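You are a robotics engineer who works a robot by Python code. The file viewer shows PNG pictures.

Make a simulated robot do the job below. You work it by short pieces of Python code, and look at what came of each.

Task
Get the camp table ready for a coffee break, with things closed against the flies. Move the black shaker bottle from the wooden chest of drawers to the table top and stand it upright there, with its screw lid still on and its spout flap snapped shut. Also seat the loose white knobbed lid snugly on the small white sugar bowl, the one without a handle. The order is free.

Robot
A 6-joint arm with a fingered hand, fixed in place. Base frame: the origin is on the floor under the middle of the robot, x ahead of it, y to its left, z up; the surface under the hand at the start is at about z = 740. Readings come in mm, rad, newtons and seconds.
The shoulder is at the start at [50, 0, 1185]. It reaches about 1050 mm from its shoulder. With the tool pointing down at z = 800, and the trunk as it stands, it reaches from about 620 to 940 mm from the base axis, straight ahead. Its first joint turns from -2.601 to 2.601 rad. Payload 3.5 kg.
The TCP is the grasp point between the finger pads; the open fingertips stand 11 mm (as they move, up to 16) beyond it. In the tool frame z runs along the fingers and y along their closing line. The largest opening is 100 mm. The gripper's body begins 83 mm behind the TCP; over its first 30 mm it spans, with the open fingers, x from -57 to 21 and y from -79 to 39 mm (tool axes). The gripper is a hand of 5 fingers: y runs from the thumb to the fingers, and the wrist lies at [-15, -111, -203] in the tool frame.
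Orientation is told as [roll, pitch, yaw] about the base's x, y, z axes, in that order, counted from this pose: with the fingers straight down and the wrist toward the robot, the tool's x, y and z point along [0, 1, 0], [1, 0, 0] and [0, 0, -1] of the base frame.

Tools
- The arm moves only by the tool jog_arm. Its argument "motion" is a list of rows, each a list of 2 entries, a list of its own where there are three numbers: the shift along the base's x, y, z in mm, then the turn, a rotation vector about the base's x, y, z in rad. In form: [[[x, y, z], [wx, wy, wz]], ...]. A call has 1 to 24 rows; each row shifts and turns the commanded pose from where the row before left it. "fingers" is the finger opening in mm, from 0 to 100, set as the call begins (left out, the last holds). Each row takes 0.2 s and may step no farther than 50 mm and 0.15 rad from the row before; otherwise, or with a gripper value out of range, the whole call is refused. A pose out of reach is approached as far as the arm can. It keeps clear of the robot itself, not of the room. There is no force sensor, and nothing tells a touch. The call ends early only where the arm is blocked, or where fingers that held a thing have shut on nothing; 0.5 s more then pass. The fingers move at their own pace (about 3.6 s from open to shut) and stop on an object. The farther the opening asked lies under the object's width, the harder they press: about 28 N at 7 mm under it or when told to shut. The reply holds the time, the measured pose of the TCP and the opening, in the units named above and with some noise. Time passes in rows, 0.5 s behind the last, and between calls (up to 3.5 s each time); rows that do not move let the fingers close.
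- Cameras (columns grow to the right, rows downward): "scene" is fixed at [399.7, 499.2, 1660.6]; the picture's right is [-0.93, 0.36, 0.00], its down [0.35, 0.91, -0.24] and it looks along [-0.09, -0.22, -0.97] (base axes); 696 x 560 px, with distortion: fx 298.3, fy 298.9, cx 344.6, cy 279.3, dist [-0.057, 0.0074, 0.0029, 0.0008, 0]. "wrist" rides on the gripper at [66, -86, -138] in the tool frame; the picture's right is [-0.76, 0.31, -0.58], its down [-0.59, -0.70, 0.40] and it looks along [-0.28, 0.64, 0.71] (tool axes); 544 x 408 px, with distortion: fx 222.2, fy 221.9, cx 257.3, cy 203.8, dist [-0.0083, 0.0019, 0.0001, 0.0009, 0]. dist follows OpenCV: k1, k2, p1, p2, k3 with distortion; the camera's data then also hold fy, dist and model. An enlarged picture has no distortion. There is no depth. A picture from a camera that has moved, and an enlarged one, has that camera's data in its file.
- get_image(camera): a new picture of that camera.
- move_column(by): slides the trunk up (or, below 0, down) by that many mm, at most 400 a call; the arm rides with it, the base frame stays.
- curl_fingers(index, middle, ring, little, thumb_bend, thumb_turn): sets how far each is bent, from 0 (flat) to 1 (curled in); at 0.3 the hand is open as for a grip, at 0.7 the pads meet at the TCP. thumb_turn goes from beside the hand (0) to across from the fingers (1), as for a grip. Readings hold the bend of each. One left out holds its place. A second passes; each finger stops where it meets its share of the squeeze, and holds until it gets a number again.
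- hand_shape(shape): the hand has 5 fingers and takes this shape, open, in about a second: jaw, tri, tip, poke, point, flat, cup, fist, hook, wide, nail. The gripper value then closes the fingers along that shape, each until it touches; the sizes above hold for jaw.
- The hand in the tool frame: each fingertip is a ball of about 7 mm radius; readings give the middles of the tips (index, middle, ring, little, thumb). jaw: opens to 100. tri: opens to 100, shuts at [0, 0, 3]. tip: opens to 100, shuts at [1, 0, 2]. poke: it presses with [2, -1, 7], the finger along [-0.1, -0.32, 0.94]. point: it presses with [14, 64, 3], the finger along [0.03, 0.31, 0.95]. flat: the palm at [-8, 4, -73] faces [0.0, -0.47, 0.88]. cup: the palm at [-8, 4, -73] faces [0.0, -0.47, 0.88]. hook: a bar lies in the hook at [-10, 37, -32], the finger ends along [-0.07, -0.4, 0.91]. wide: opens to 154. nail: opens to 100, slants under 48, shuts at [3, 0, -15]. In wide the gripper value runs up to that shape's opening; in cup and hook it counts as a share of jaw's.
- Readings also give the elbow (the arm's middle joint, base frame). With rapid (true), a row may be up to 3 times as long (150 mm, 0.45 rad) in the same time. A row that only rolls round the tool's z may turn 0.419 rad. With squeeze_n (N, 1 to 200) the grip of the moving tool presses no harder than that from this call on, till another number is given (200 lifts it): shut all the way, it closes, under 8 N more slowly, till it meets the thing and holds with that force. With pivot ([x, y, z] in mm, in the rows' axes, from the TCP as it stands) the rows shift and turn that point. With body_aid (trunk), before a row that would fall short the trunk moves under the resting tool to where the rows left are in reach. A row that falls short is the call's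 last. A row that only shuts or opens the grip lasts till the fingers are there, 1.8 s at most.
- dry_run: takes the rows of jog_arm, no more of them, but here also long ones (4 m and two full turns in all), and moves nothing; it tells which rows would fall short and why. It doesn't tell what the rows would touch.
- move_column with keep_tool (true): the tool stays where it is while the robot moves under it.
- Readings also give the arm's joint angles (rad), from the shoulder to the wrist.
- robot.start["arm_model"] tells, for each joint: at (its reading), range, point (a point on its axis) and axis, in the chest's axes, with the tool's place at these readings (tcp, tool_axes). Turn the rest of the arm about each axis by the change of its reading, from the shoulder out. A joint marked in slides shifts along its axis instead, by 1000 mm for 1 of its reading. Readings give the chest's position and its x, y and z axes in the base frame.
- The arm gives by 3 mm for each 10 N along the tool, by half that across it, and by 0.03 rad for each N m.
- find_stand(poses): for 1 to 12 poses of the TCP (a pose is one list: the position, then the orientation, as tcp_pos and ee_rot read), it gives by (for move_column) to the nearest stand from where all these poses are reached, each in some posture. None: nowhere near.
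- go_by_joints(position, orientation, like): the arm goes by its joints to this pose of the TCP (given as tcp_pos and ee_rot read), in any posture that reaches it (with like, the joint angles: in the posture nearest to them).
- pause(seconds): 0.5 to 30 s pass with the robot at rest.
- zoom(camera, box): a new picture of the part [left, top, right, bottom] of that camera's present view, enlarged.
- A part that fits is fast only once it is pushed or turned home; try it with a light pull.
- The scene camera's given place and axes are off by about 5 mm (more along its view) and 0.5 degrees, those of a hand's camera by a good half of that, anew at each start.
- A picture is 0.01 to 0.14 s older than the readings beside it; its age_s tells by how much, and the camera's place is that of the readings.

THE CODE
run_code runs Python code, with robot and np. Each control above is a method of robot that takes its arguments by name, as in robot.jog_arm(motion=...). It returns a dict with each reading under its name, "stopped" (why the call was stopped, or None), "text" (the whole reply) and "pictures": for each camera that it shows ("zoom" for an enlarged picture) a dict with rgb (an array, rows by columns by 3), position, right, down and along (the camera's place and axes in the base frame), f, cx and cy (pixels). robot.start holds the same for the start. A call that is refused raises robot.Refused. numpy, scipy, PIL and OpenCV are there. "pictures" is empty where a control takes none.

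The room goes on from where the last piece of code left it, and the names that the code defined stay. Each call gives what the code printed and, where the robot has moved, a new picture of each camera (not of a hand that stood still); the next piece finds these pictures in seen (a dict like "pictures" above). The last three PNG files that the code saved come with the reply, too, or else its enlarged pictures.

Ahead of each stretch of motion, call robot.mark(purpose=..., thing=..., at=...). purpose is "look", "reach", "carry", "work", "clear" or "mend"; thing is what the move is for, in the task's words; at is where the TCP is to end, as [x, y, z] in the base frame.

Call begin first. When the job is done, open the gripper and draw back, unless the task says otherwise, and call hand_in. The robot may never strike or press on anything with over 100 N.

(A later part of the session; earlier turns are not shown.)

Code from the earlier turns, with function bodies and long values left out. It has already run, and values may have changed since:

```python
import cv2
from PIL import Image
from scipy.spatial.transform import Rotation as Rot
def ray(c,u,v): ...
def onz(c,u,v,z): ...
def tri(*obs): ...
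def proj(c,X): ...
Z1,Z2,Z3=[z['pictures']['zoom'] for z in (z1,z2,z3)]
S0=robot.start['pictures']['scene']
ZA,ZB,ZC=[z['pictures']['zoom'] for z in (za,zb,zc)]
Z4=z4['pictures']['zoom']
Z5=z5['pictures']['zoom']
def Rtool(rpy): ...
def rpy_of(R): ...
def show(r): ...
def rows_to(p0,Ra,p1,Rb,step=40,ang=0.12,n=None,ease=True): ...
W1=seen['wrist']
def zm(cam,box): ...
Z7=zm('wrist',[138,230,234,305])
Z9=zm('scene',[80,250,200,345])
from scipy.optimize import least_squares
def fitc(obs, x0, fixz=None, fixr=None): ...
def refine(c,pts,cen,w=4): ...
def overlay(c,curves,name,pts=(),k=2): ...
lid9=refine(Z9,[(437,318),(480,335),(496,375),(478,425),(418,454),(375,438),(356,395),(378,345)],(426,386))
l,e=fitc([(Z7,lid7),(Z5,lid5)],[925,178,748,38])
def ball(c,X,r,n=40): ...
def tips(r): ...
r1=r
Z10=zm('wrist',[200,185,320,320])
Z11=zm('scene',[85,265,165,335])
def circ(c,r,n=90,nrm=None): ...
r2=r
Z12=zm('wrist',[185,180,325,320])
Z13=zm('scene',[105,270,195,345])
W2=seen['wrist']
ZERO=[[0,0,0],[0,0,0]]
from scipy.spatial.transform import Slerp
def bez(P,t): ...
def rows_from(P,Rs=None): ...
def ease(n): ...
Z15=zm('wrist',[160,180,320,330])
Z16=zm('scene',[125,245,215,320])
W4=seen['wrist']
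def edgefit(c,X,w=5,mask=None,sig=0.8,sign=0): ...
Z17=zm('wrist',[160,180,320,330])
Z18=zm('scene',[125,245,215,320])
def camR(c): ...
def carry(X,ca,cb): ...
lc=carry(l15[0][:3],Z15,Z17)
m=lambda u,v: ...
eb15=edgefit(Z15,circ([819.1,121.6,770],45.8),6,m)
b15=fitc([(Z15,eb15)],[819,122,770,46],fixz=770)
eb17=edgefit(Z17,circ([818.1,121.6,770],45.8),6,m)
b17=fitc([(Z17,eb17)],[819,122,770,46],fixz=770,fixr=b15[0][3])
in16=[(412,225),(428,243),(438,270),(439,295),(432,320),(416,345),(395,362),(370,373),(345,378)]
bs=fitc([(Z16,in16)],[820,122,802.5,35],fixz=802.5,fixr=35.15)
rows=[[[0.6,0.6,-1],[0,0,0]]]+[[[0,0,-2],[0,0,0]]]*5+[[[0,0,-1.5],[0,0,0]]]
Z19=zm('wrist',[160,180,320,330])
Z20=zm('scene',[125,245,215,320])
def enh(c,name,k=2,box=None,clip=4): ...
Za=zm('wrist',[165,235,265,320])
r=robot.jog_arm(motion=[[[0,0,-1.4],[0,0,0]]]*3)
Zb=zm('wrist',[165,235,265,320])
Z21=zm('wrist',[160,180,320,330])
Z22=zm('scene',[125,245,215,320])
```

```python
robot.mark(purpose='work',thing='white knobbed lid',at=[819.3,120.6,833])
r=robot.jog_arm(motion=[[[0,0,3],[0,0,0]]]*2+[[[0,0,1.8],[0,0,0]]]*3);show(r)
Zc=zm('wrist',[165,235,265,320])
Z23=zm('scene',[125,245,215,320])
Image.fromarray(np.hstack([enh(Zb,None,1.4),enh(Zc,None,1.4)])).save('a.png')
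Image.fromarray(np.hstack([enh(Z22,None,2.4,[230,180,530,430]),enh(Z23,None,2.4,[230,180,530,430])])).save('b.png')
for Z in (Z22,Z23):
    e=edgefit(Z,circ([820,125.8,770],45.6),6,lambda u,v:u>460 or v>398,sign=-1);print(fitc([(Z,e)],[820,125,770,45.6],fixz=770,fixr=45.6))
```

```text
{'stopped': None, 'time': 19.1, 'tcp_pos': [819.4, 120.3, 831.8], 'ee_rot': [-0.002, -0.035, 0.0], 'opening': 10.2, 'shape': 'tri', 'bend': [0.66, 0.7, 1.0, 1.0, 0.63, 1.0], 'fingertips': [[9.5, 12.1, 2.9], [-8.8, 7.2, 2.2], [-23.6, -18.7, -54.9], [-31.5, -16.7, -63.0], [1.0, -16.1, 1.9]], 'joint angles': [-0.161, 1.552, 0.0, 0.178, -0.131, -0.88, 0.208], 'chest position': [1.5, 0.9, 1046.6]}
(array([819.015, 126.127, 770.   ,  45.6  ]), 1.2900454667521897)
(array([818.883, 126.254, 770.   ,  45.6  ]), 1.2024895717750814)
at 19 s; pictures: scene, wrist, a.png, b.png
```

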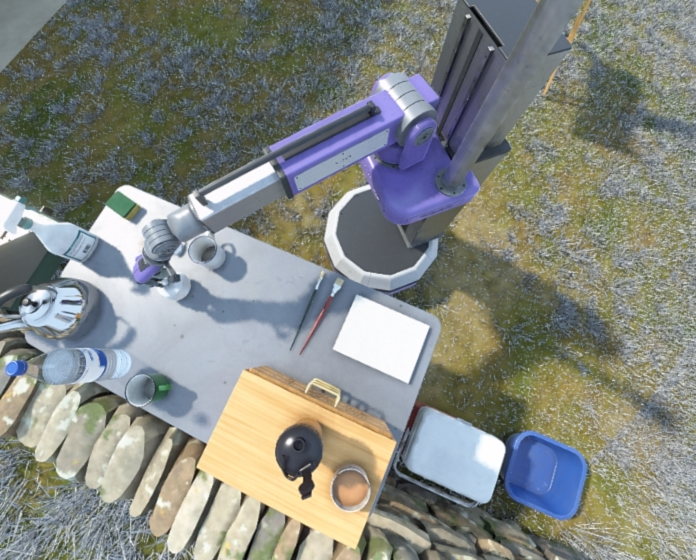

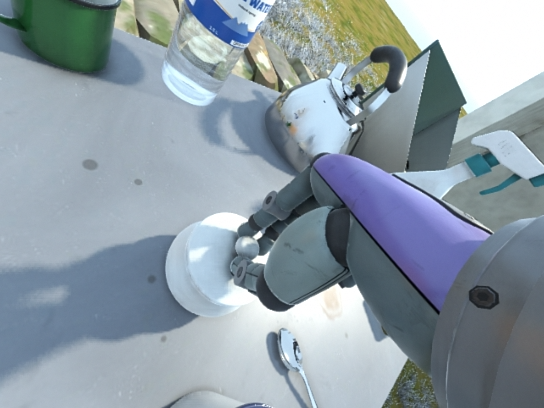

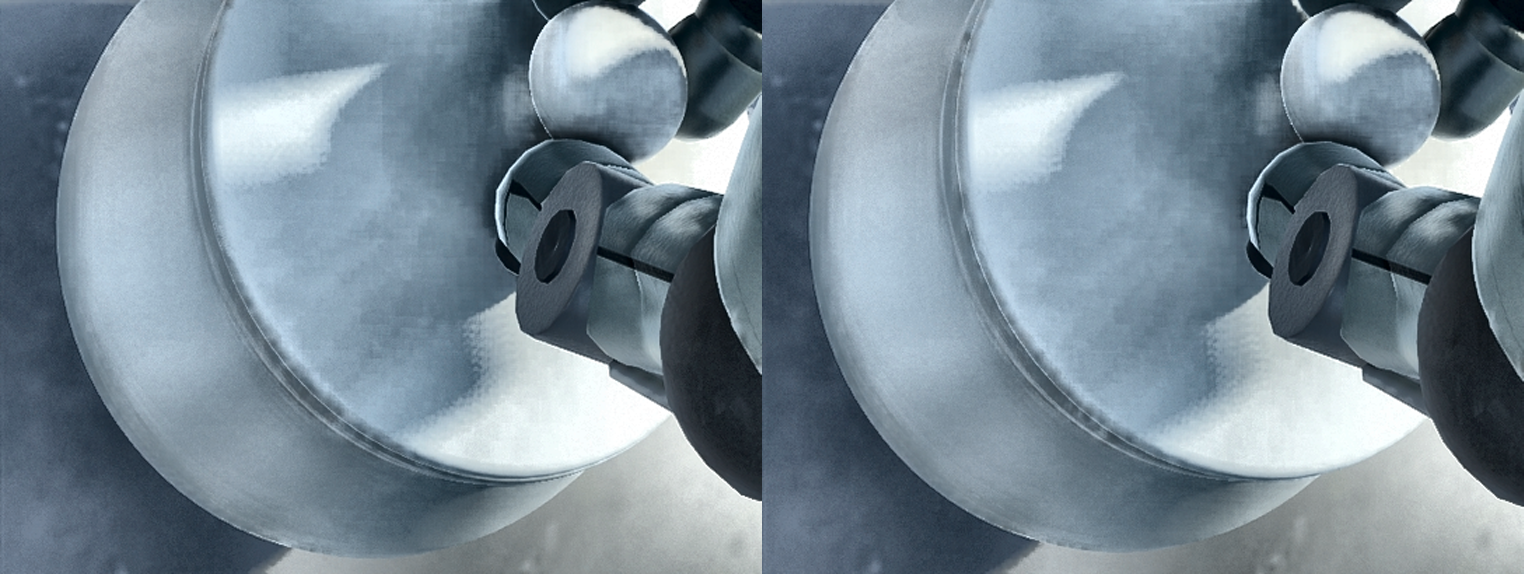

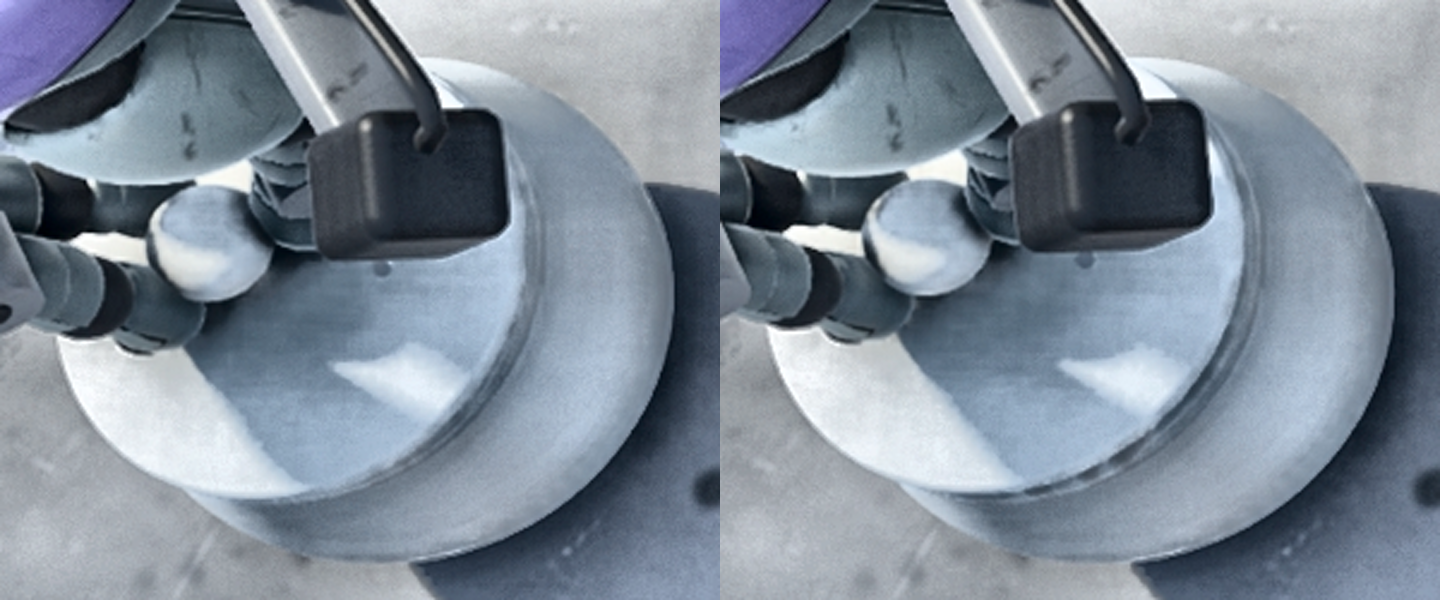

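```python
robot.mark(purpose='work',thing='white knobbed lid',at=[819.3,120.6,828.5])
r=robot.jog_arm(motion=[[[0,0,-2.5],[0,0,0]]]*6+[ZERO]);show(r)
Zd=zm('wrist',[165,235,265,320])
Z24=zm('scene',[125,245,215,320])
Image.fromarray(np.hstack([enh(Zb,None,1.4),enh(Zd,None,1.4)])).save('a.png')
Image.fromarray(np.hstack([enh(Z22,None,2.4,[230,180,530,430]),enh(Z24,None,2.4,[230,180,530,430])])).save('b.png')
```

```text
{'stopped': None, 'time': 20.7, 'tcp_pos': [819.0, 120.9, 827.8], 'ee_rot': [0.0, -0.043, 0.0], 'opening': 11.3, 'shape': 'tri', 'bend': [0.66, 0.7, 1.0, 1.0, 0.63, 1.0], 'fingertips': [[9.5, 12.1, 2.9], [-8.1, 7.9, 3.0], [-23.6, -18.7, -54.9], [-31.5, -16.7, -63.0], [-0.2, -15.4, 2.3]], 'joint angles': [-0.159, 1.539, 0.0, 0.178, -0.134, -0.862, 0.211], 'chest position': [0.0, 0.0, 1044.9]}
at 21 s; pictures: scene, wrist, a.png, b.png
```

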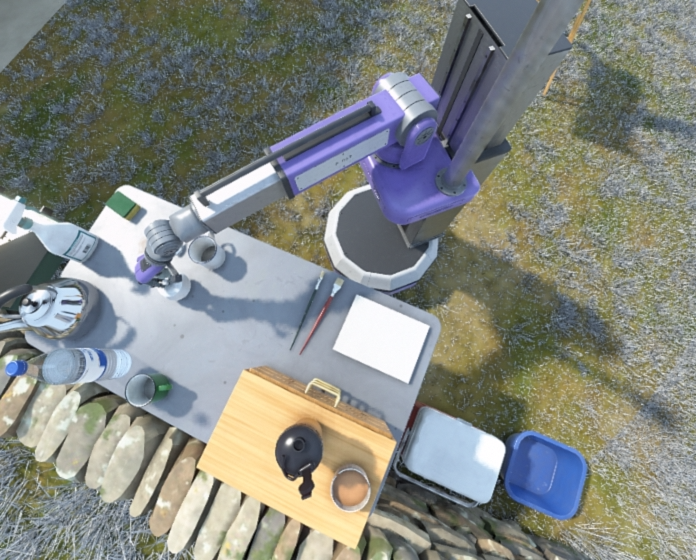

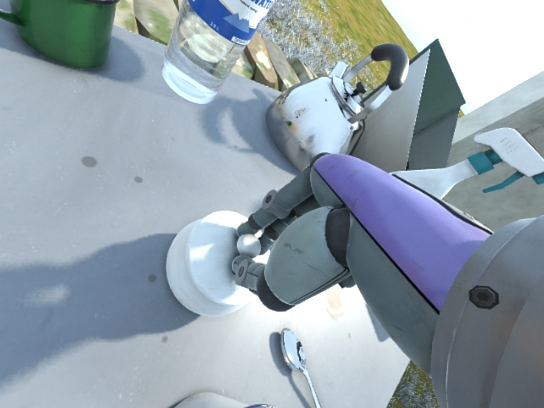

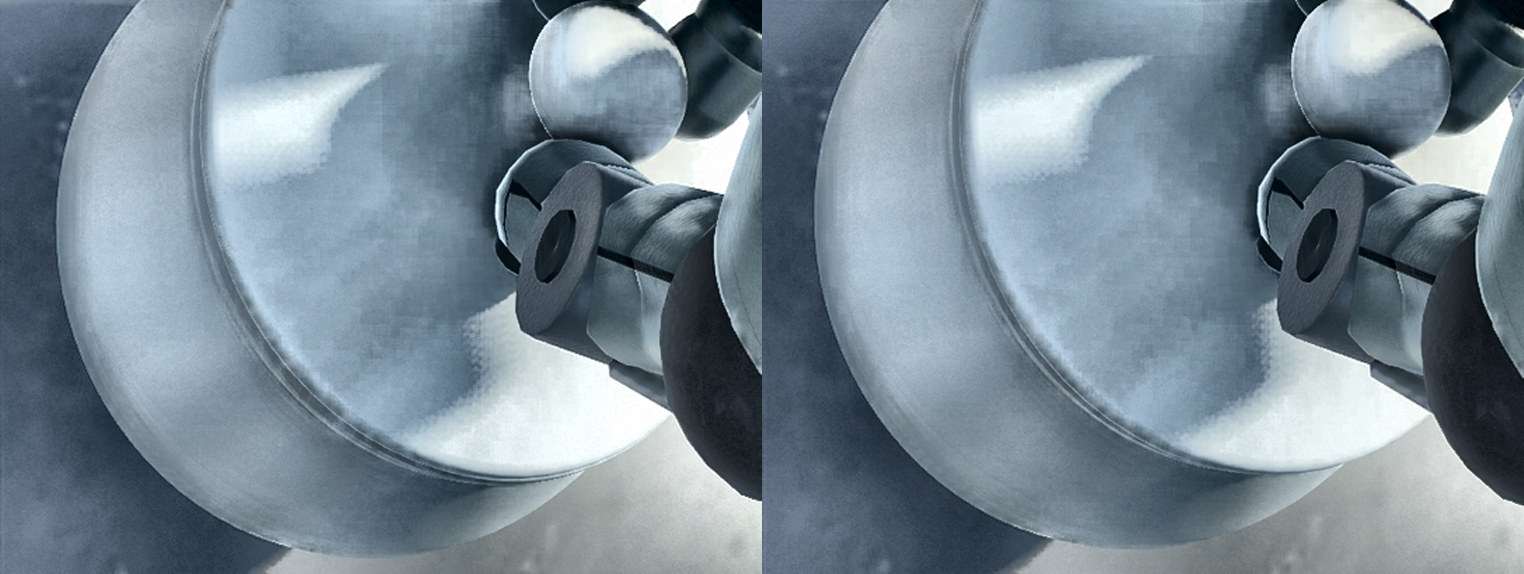

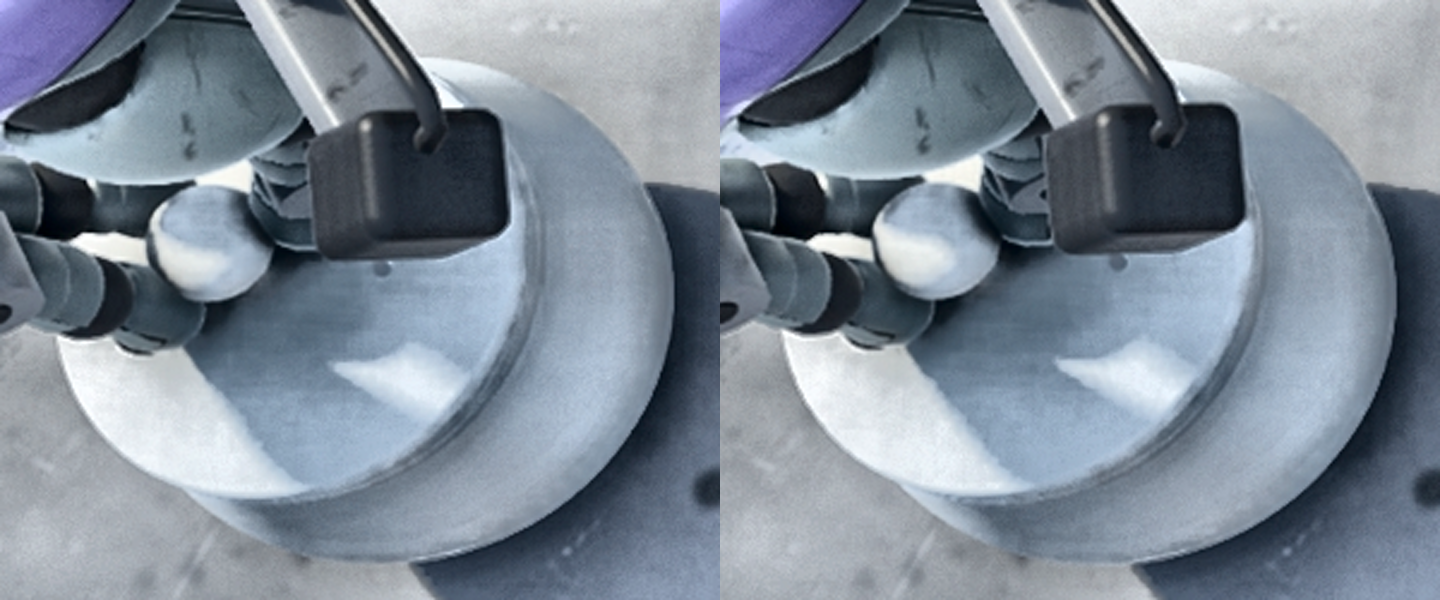

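```python
robot.mark(purpose='clear',thing='white knobbed lid',at=[819,121,880])
r=robot.jog_arm(motion=[[[0,0,5],[0,0,0]]]*2)
r=robot.jog_arm(motion=[ZERO],fingers=45);show(r)
p=np.array(r['tcp_pos']);Ra=Rtool(r['ee_rot']);goal=np.array([560,490,1205.]);Rb=Rtool([0,-0.33,np.radians(62)])
n=22;s=ease(n)
P=bez([p,p+[0,0,150],p+[-10,15,300],goal+[90,-150,0],goal],s)
sl=Slerp([0,1],Rot.from_matrix([Ra,Rb]));u=np.clip((s-0.1)/0.9,0,1);Rs=sl(u).as_matrix()
rows=rows_from(P,Rs);print(max(np.linalg.norm(x[0]) for x in rows),max(np.linalg.norm(x[1]) for x in rows));print(P[:6])
d=robot.dry_run(motion=rows);print(d['text'])
```

```text
{'stopped': None, 'time': 23.4, 'tcp_pos': [819.0, 120.5, 829.0], 'ee_rot': [-0.002, -0.033, -0.001], 'opening': 45.4, 'shape': 'tri', 'bend': [0.52, 0.52, 0.94, 0.96, 0.51, 1.0], 'fingertips': [[9.0, 28.9, 4.1], [-8.0, 29.9, 4.1], [-23.3, -15.9, -41.2], [-32.2, -15.9, -50.0], [0.3, -29.8, 3.0]], 'joint angles': [-0.159, 1.545, 0.0, 0.178, -0.131, -0.873, 0.208], 'chest position': [-0.6, 0.1, 1045.6]}
47.92699922124069 0.08457774130545705
[[819.    120.5   829.   ]
 [818.998 120.503 832.606]
 [818.961 120.558 842.971]
 [818.776 120.82  859.39 ]
 [818.197 121.622 881.1  ]
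 [816.806 123.517 907.237]]
every row is in reach
fingertips at the last pose, as now bent (base frame): [[566.0, 521.0, 1210.0], [582.0, 512.0, 1210.0], [567.0, 454.0, 1238.0], [575.0, 447.0, 1246.0], [547.0, 466.0, 1192.0]]
at 23 s; pictures: scene, wrist
```

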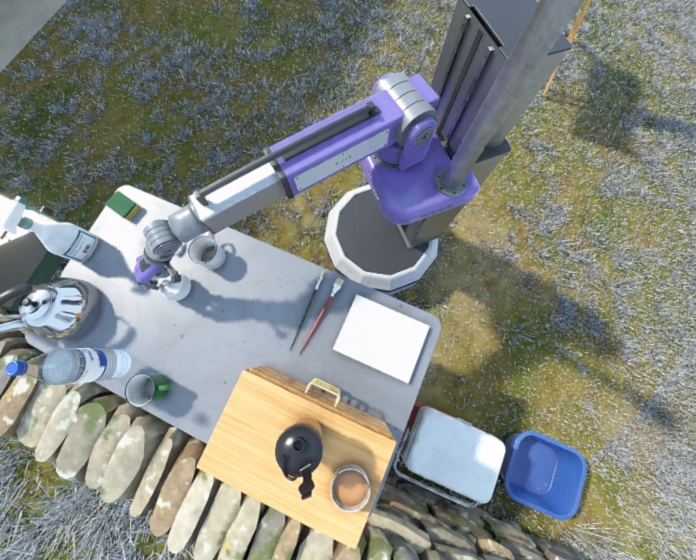

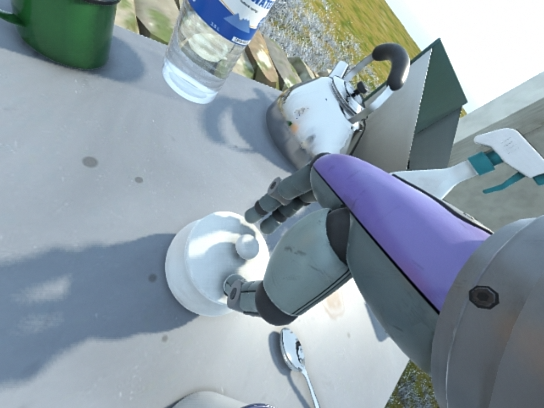

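```python
Z25=zm('wrist',[160,195,290,325])
robot.mark(purpose='reach',thing='spout flap of the black shaker bottle',at=goal.tolist())
r=robot.jog_arm(motion=rows);show(r)
r=robot.hand_shape(shape='poke');show(r)
r5=r
W5=robot.get_image(camera='wrist')['pictures']['wrist']
print(proj(W5,[[541,633,910],[541,633,1100],[530,700,1170]]))
enh(Z25,'a.png')
Z26=zm('scene',[125,245,215,320]);enh(Z26,'b.png',3,[230,160,530,430])
```

```text
{'stopped': None, 'time': 28.2, 'tcp_pos': [560.3, 490.7, 1205.9], 'ee_rot': [0.003, -0.331, 1.083], 'opening': 45.6, 'shape': 'tri', 'bend': [0.52, 0.52, 0.94, 0.96, 0.51, 1.0], 'fingertips': [[9.0, 28.9, 4.1], [-8.0, 29.9, 4.1], [-23.3, -15.9, -41.2], [-33.0, -16.2, -48.7], [0.3, -29.8, 3.0]], 'joint angles': [-0.641, 2.091, 0.0, 0.157, 0.396, -1.187, -0.41], 'chest position': [-0.3, 1.6, 1045.5]}
{'stopped': None, 'time': 29.8, 'tcp_pos': [560.1, 490.4, 1206.0], 'ee_rot': [0.006, -0.333, 1.08], 'opening': 0.3, 'shape': 'poke', 'bend': [0.71, 0.86, 0.91, 0.91, 1.0, 0.9], 'fingertips': [[2.1, 3.5, 1.2], [-10.3, -7.9, -24.3], [-24.0, -15.0, -36.0], [-35.6, -13.8, -42.3], [13.0, 1.2, -36.2]], 'joint angles': [-0.641, 2.091, 0.0, 0.157, 0.396, -1.187, -0.41], 'chest position': [-0.3, 1.6, 1045.5]}
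[[116.126 262.338]
 [164.847 193.082]
 [179.578 121.696]]
at 30 s; pictures: scene, wrist, a.png, b.png
```

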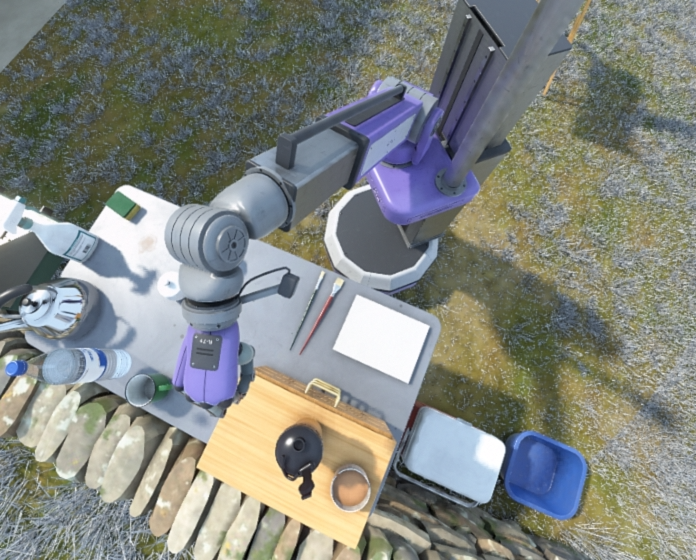

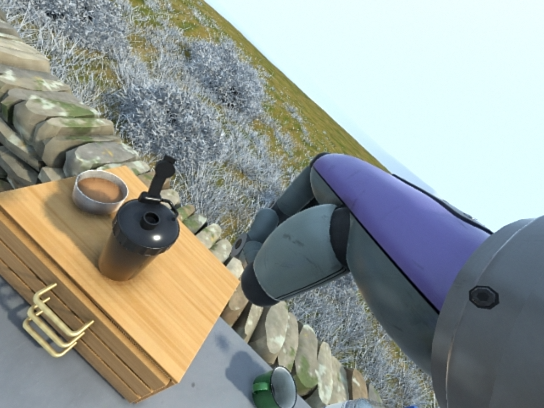

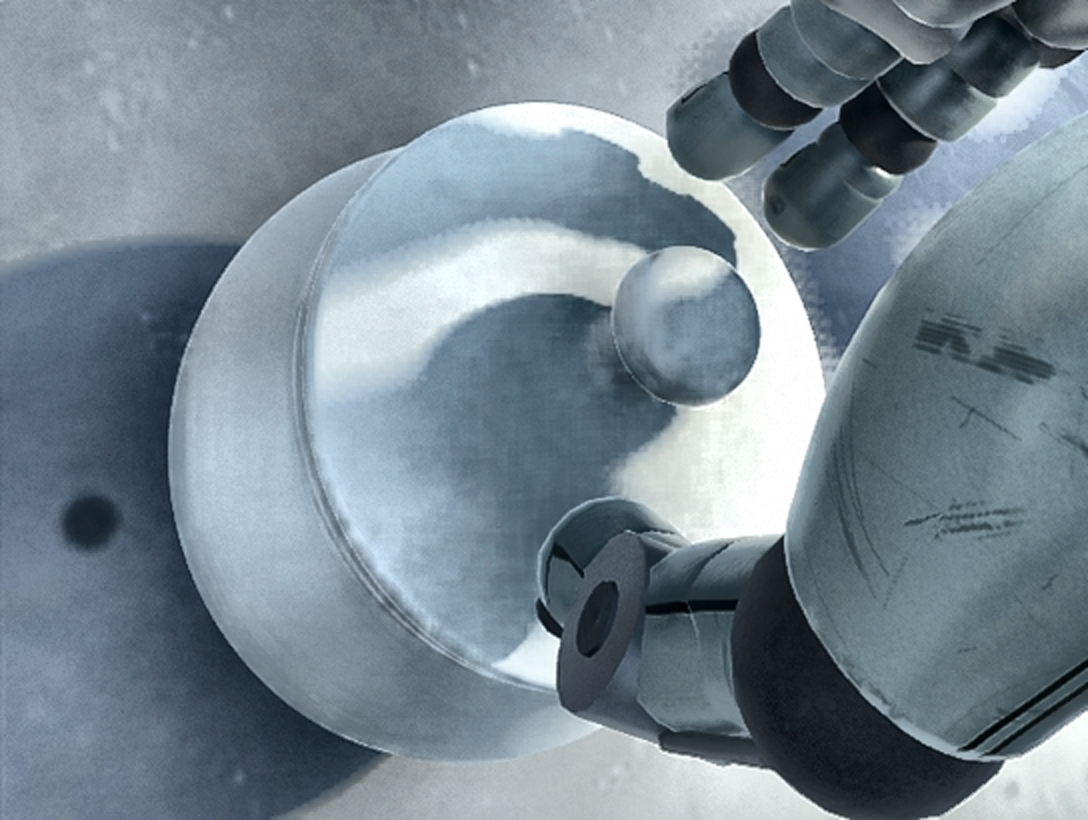

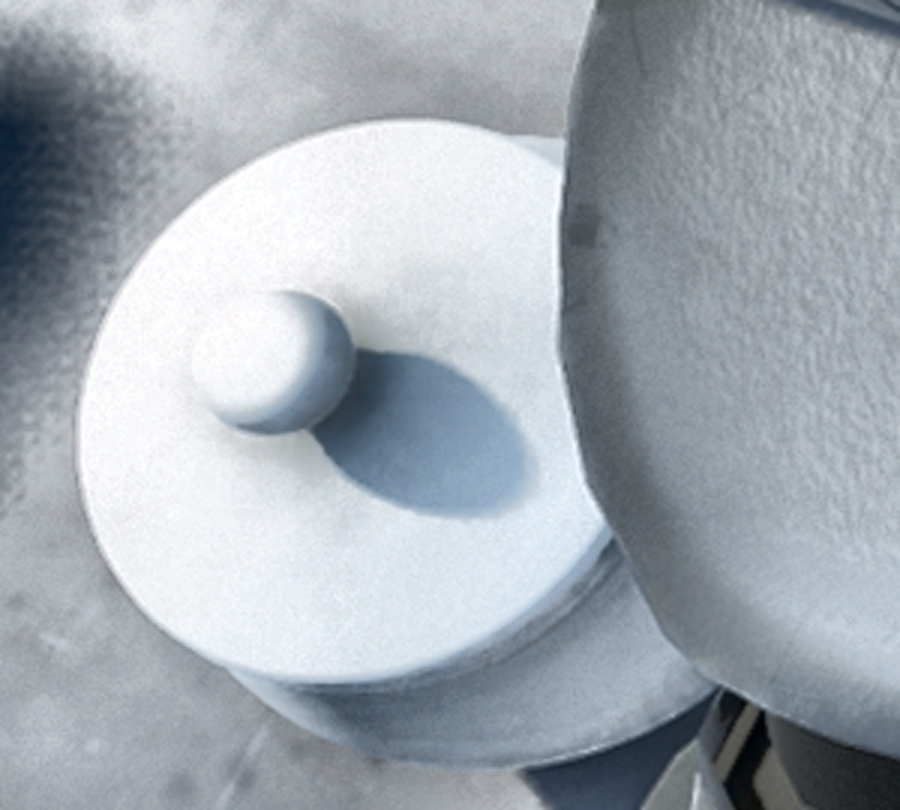

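```python
def gam(c,name,k=2,g=0.55,box=None):
    im=c['rgb'] if box is None else c['rgb'][box[1]:box[3],box[0]:box[2]]
    o=cv2.resize((255*(im/255.)**g).astype(np.uint8),None,fx=k,fy=k,interpolation=cv2.INTER_CUBIC)
    if name: Image.fromarray(o).save(name)
    return o
Z27=zm('wrist',[105,148,195,258]);gam(Z27,'a.png')
Z28=zm('wrist',[65,145,215,295]);gam(Z28,'b.png',g=0.7)
gam(Z4,'c.png')
```

```text
at 30 s; pictures: a.png, b.png, c.png
```

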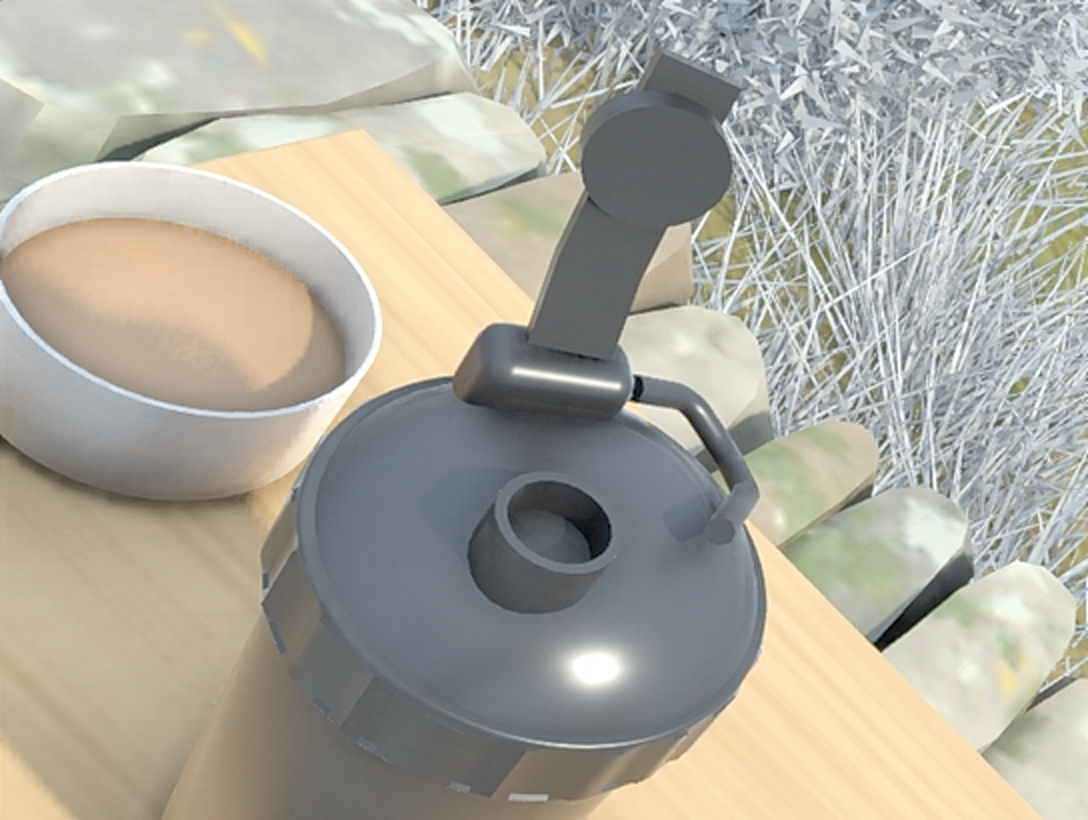

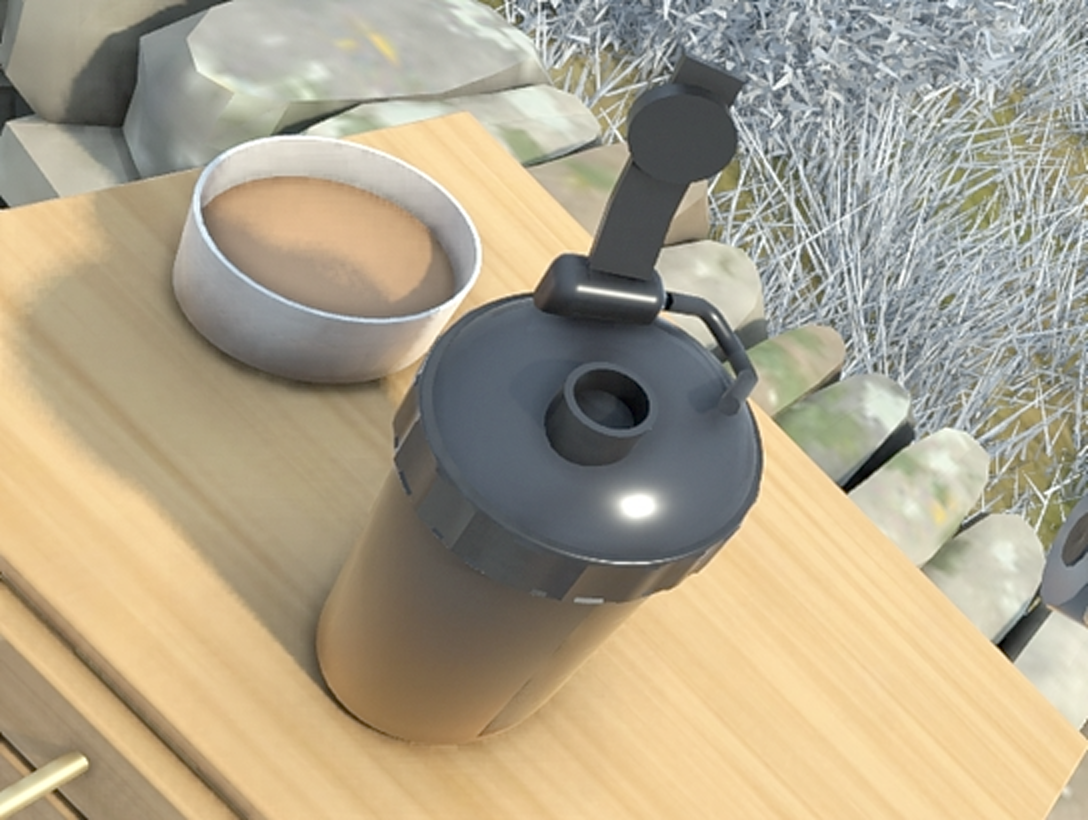

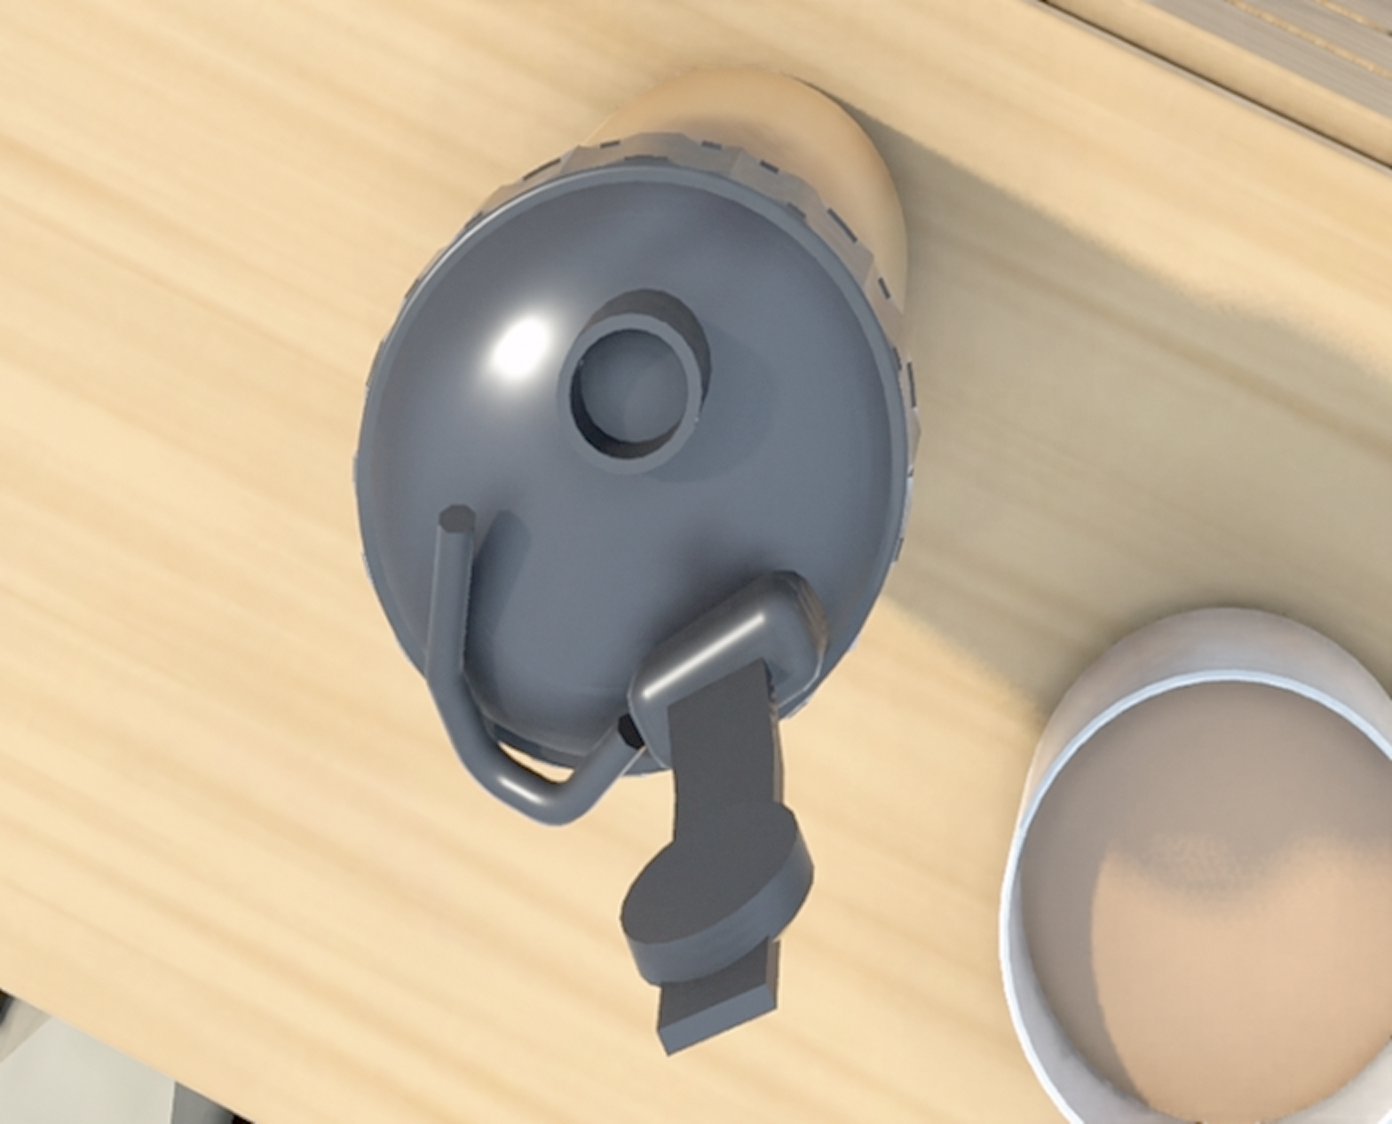

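```python
h=lambda u,v:((u+.5)/2-.5,(v+.5)/2-.5)
Z29=zm('wrist',[110,260,250,408]);Z30=zm('scene',[190,350,310,480])
OBS={
'spot1':[(Z5,50,113),(W1,63,285),(Z2,341,543),(W2,49,282.5),(W4,91.5,172.5)],
'spot2':[(Z5,131.5,140),(W1,116,292.5),(Z2,306,491),(W2,135,294),(W4,136,188)],
'spot3':[(Z5,161,314.5),(Z2,392,357),(Z15,21.5,271.5)],
'knob':[(Z7,323,173),(Z5,274.5,98.5),(Z9,399,380),(Z12,256.5,199)],
'cFL':[(ZB,188,93),(ZA,77,258),(W5,178,382.5)],
'cBL':[(ZB,72,326),(ZA,71,26),(Z28,*h(1086,741))],
'cBR':[(ZB,446,523),(Z28,*h(470,112)),(Z27,*h(362,129))],
'spout':[(Z4,*h(630,393)),(Z27,*h(556,523))],
'tipA':[(Z4,*h(766,984)),(Z27,*h(662,56))],
'tipB':[(Z4,*h(657,1030)),(Z27,*h(740,92))],
'capface':[(Z4,*h(710,872)),(Z27,*h(657,167))],
'armA':[(Z4,*h(763,659)),(Z27,*h(530,344))],
'armB':[(Z4,*h(668,708)),(Z27,*h(612,360))],
'loopend':[(Z4,*h(456,519)),(Z27,*h(720,531))],
'loopend2':[(Z4,*h(631,730)),(Z27,*h(638,388))],
}
def ckey(c): return tuple(np.round(c['position'],1))
def adj(c,g,f=None):
    d=dict(c);R=camR(c);p=np.array(c['position'])+R@g[:3];R=R@Rot.from_rotvec(g[3:]).as_matrix()
    if f is not None: p=p+f[:3];R=Rot.from_rotvec(f[3:]).as_matrix()@R
    d['position']=p;d['right'],d['down'],d['along']=R.T;return d
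SK=ckey(S0)
KNOWN=[(Z11,tips(r1)[0],h(556,783)),(Z11,tips(r1)[1],h(542,686)),(Z13,tips(r2)[0],h(544,770))]
TOOLOBS=[(Z10,tips(r1)[0],h(502,178)),(Z10,tips(r1)[1],h(594,247)),(Z12,tips(r2)[0],h(532,201)),(Z12,tips(r2)[1],h(622,268))]
def bundle():
    global CAL,PT
    keys=sorted({ckey(o[0]) for v in OBS.values() for o in v}-{SK});names=list(OBS)
    X0=np.array([tri(*OBS[n])[0] for n in names])
    def unpack(x): return x[:6],x[6:12],dict(zip(keys,x[12:12+6*len(keys)].reshape(-1,6))),x[12+6*len(keys):].reshape(-1,3)
    def res(x):
        gs,gw,F,X=unpack(x);out=[gs/[5,5,8,.009,.009,.009],gw/[2.5,2.5,3,.005,.005,.005]]+[f/[.7,.7,.7,.002,.002,.002] for f in F.values()]
        A=lambda c:adj(c,gs) if ckey(c)==SK else adj(c,gw,F.get(ckey(c)))
        for n,P in zip(names,X):
            for c,u,v in OBS[n]: out.append((proj(A(c),P)[0]-[u,v])/(0.6 if 'dist' in c else 1.0))
        for c,P,uv in KNOWN: out.append((proj(A(c),P)[0]-uv)/2.5)
        for c,P,uv in TOOLOBS: out.append((proj(adj(c,gw),P)[0]-uv)/3)
        return np.concatenate(out)
    s=least_squares(res,np.r_[np.zeros(12+6*len(keys)),X0.ravel()],loss='soft_l1',x_scale='jac')
    gs,gw,F,X=unpack(s.x);CAL=(gs,gw,F);PT=dict(zip(names,X));print('scene',gs,'wrist',gw,'cost',s.cost)
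    for n in names: print(n,PT[n],[np.round(np.linalg.norm(proj(C(c),PT[n])[0]-[u,v]),1).item() for c,u,v in OBS[n]])
def C(c): return adj(c,CAL[0]) if ckey(c)==SK else adj(c,CAL[1],CAL[2].get(ckey(c)))
bundle()
```

```text
scene [-0.587 -1.36   0.534  0.    -0.001  0.002] wrist [ 0.23   0.333  1.581  0.001 -0.001  0.004] cost 12.276887623311337
spot1 [854.625 272.067 738.059] [0.3, 0.2, 0.5, 0.2, 0.2]
spot2 [868.576 229.748 738.187] [0.3, 0.1, 0.3, 0.2, 0.4]
spot3 [790.673 161.4   739.695] [0.7, 0.3, 0.4]
knob [925.456 180.557 771.187] [0.1, 0.3, 1.2, 0.3]
cFL [646.361 446.526 903.719] [1.8, 3.3, 0.3]
cBL [818.046 617.257 903.369] [0.3, 1.2, 0.8]
cBR [534.538 900.616 905.468] [0.2, 1.1, 0.5]
spout [ 541.565  623.05  1057.814] [0.7, 0.8]
tipA [ 533.622  686.658 1121.314] [0.1, 0.1]
tipB [ 549.705  686.756 1120.409] [0.2, 0.3]
capface [ 540.666  676.696 1103.659] [0.3, 0.4]
armA [ 534.632  666.267 1058.752] [0.5, 0.6]
armB [ 550.471  666.939 1060.095] [0.3, 0.3]
loopend [ 573.513  630.118 1057.866] [0.3, 0.4]
loopend2 [ 559.44   670.218 1051.062] [0.9, 1.4]
at 30 s; pictures: 069_zoom.png, 070_zoom.png
```

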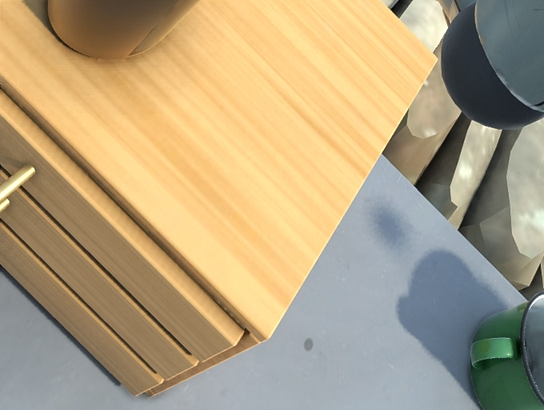

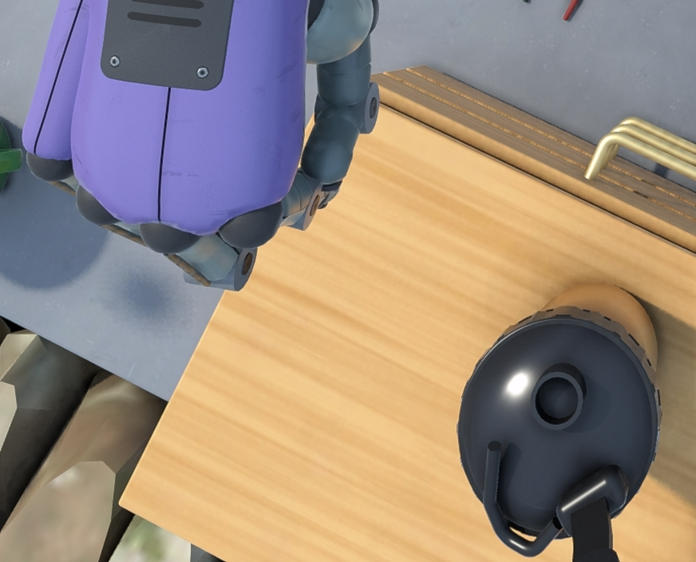

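```python
OBS['cFL']=[(ZB,188,93),(Z29,269,339)]
OBS['spot4']=[(Z29,308.5,344.5),(ZB,144,122),(ZA,152,175)][:2]
bundle()
c4,c27,c28=C(Z4),C(Z27),C(Z28)
H2=lambda L:[h(*p) for p in L]
ring=fitc([(c4,H2([(640,166),(760,190),(860,280),(906,440),(890,570),(358,480),(385,350),(480,225),(400,640)])),(c27,H2([(298,520),(330,432),(420,383),(766,600),(735,690),(600,748),(450,718),(340,630)]))],[541,634,1040,45]);print('ring top',ring)
ringb=fitc([(c27,H2([(263,610),(280,660),(330,722),(420,777),(520,801),(610,795)]))],np.r_[ring[0][:2],1020,46],fixr=ring[0][3]+1);print('ring bottom',ringb)
base=fitc([(c4,H2([(620,108),(680,73),(735,65),(800,82),(860,128),(900,200)])),(c28,H2([(317,645),(328,688),(370,726),(430,743),(490,736)]))],[541,634,905,35],fixz=906);print('base',base)
print('spout',fitc([(c4,H2([(558,393),(630,313),(702,393),(630,473)])),(c27,H2([(495,510),(550,473),(617,535),(570,573)]))],[541,623,1058,11]))
cup=fitc([(C(Z1),[(511,313),(600,410),(510,517),(421,415)]),(c28,H2([(192,200),(295,135),(481,255),(370,322),(260,290),(420,170)]))],[490,770,950,45]);print('cup',cup)
def onx(c,u,v,x):
    p,d=ray(c,u,v);return p+d*(x-p[0])/d[0]
print('tab back edge',onz(c4,*h(777,1007),1120.3),onz(c4,*h(668,1053),1120))
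print('cap top rim front/back',onz(c4,*h(722,912),1116.5),onz(c4,*h(740,955),1115))
def flap(Hh,th,dirv=np.array([0,-1.,0])):
    a=np.cos(th)*dirv+np.sin(th)*np.array([0,0,1.]);nn=-np.sin(th)*dirv+np.cos(th)*np.array([0,0,1.]);s=np.cross(dirv,[0,0,1])
    f=lambda u,w,t:Hh+np.outer(u,a)+np.outer(w,nn)+np.outer(t,s)
    t=np.linspace(0,2*np.pi,40);o=np.ones(40);q=np.linspace(-8,8,40)
    return [f(45+13.5*np.cos(t),-1*o,13.5*np.sin(t)),f(45+13.5*np.cos(t),7*o,13.5*np.sin(t)),np.vstack([f(64*o,6*o,q),f(64*o,10*o,q)]),f(0*o,0*o,2*q)]
Hh=np.array([541.7,668.2,1059]);th0=np.radians(102)
for c,n in ((c4,'a.png'),(c28,'b.png')):
    d=dict(c);d['rgb']=gam(c,None,1)
    overlay(d,flap(Hh,th0)+[circ(ring[0][:3],ring[0][3]),circ(base[0][:3],base[0][3])],n)
```

```text
scene [-1.105 -0.742  0.924  0.001 -0.001  0.002] wrist [ 0.28   0.596  1.448  0.002 -0.001  0.003] cost 8.342592026323192
spot1 [854.451 271.934 738.166] [0.3, 0.2, 0.6, 0.2, 0.2]
spot2 [868.446 229.644 738.326] [0.3, 0.1, 0.2, 0.2, 0.4]
spot3 [790.691 161.199 739.697] [0.6, 0.3, 0.4]
knob [925.336 180.556 771.376] [0.1, 0.3, 1.2, 0.3]
cFL [650.195 445.946 899.733] [1.0, 0.4]
cBL [817.099 616.737 904.474] [0.2, 0.4, 0.5]
cBR [534.466 899.335 906.462] [0.3, 1.1, 0.4]
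spout [ 541.713  622.724 1057.996] [0.7, 0.8]
tipA [ 533.741  686.254 1121.474] [0.0, 0.0]
tipB [ 549.797  686.344 1120.591] [0.3, 0.4]
capface [ 540.779  676.298 1103.84 ] [0.4, 0.5]
armA [ 534.752  665.855 1058.991] [0.5, 0.6]
armB [ 550.563  666.521 1060.356] [0.3, 0.3]
loopend [ 573.594  629.766 1058.118] [0.3, 0.3]
loopend2 [ 559.508  669.78  1051.36 ] [0.9, 1.4]
spot4 [765.092 449.602 738.077] [0.1, 0.1]
ring top (array([ 551.311,  638.526, 1030.829,   45.9  ]), 0.28687336474249037)
ring bottom (array([ 550.349,  635.669, 1016.984,   46.9  ]), 0.18279950215236382)
base (array([551.277, 638.49 , 906.   ,  36.122]), 0.525066987775029)
spout (array([ 541.576,  622.469, 1058.762,   11.433]), 0.23705409650210588)
cup (array([494.65 , 770.593, 945.716,  42.552]), 0.12605994674014198)
tab back edge [ 533.536  689.814 1120.3  ] [ 549.513  689.669 1120.   ]
cap top rim front/back [ 537.745  677.447 1116.5  ] [ 537.536  683.838 1115.   ]
at 30 s; pictures: a.png, b.png
```

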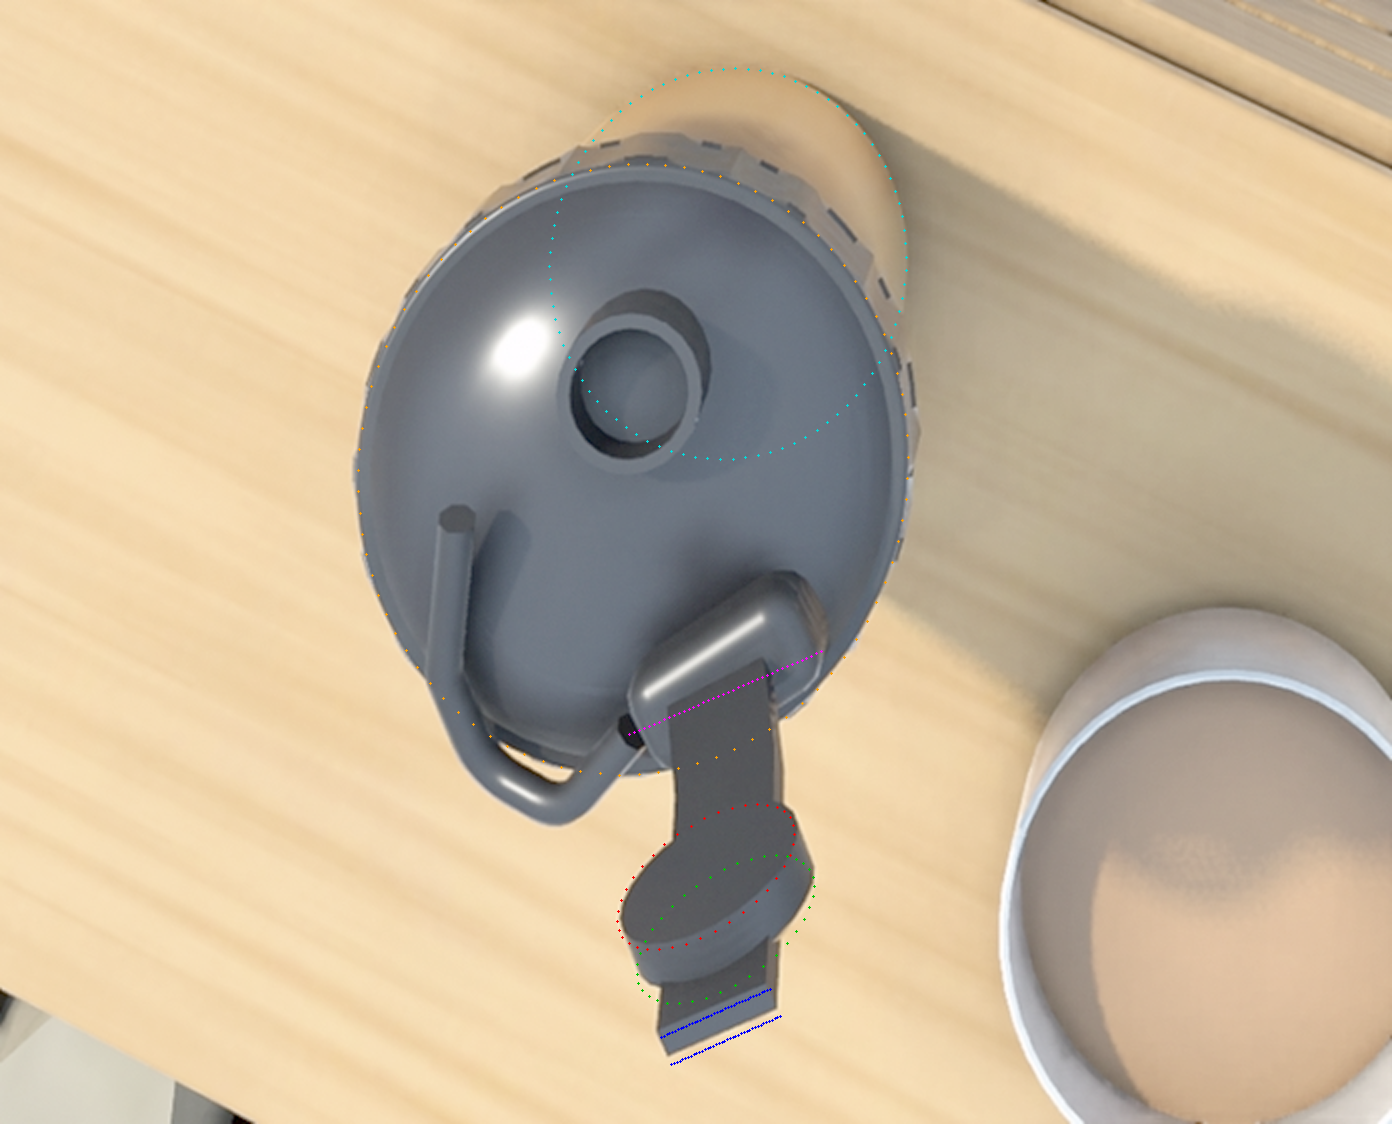

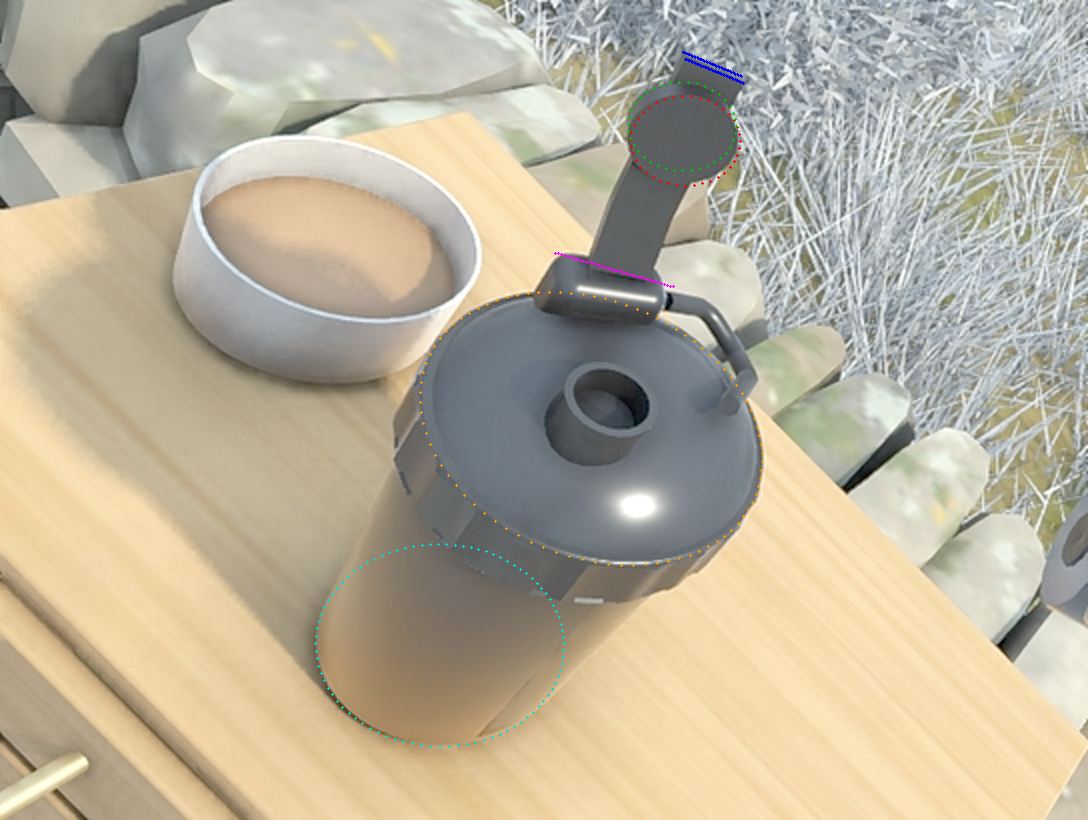

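```python
Z31=zm('wrist',[205,190,325,315]);Z32=zm('scene',[185,345,285,425])
T=tips(r5)
for c,n in ((C(Z31),'a.png'),(C(Z32),'b.png')):
    d=dict(c);d['rgb']=gam(c,None,1,0.7);overlay(d,[ball(c,t,7) for t in T],n)
```

```text
at 30 s; pictures: a.png, b.png
```

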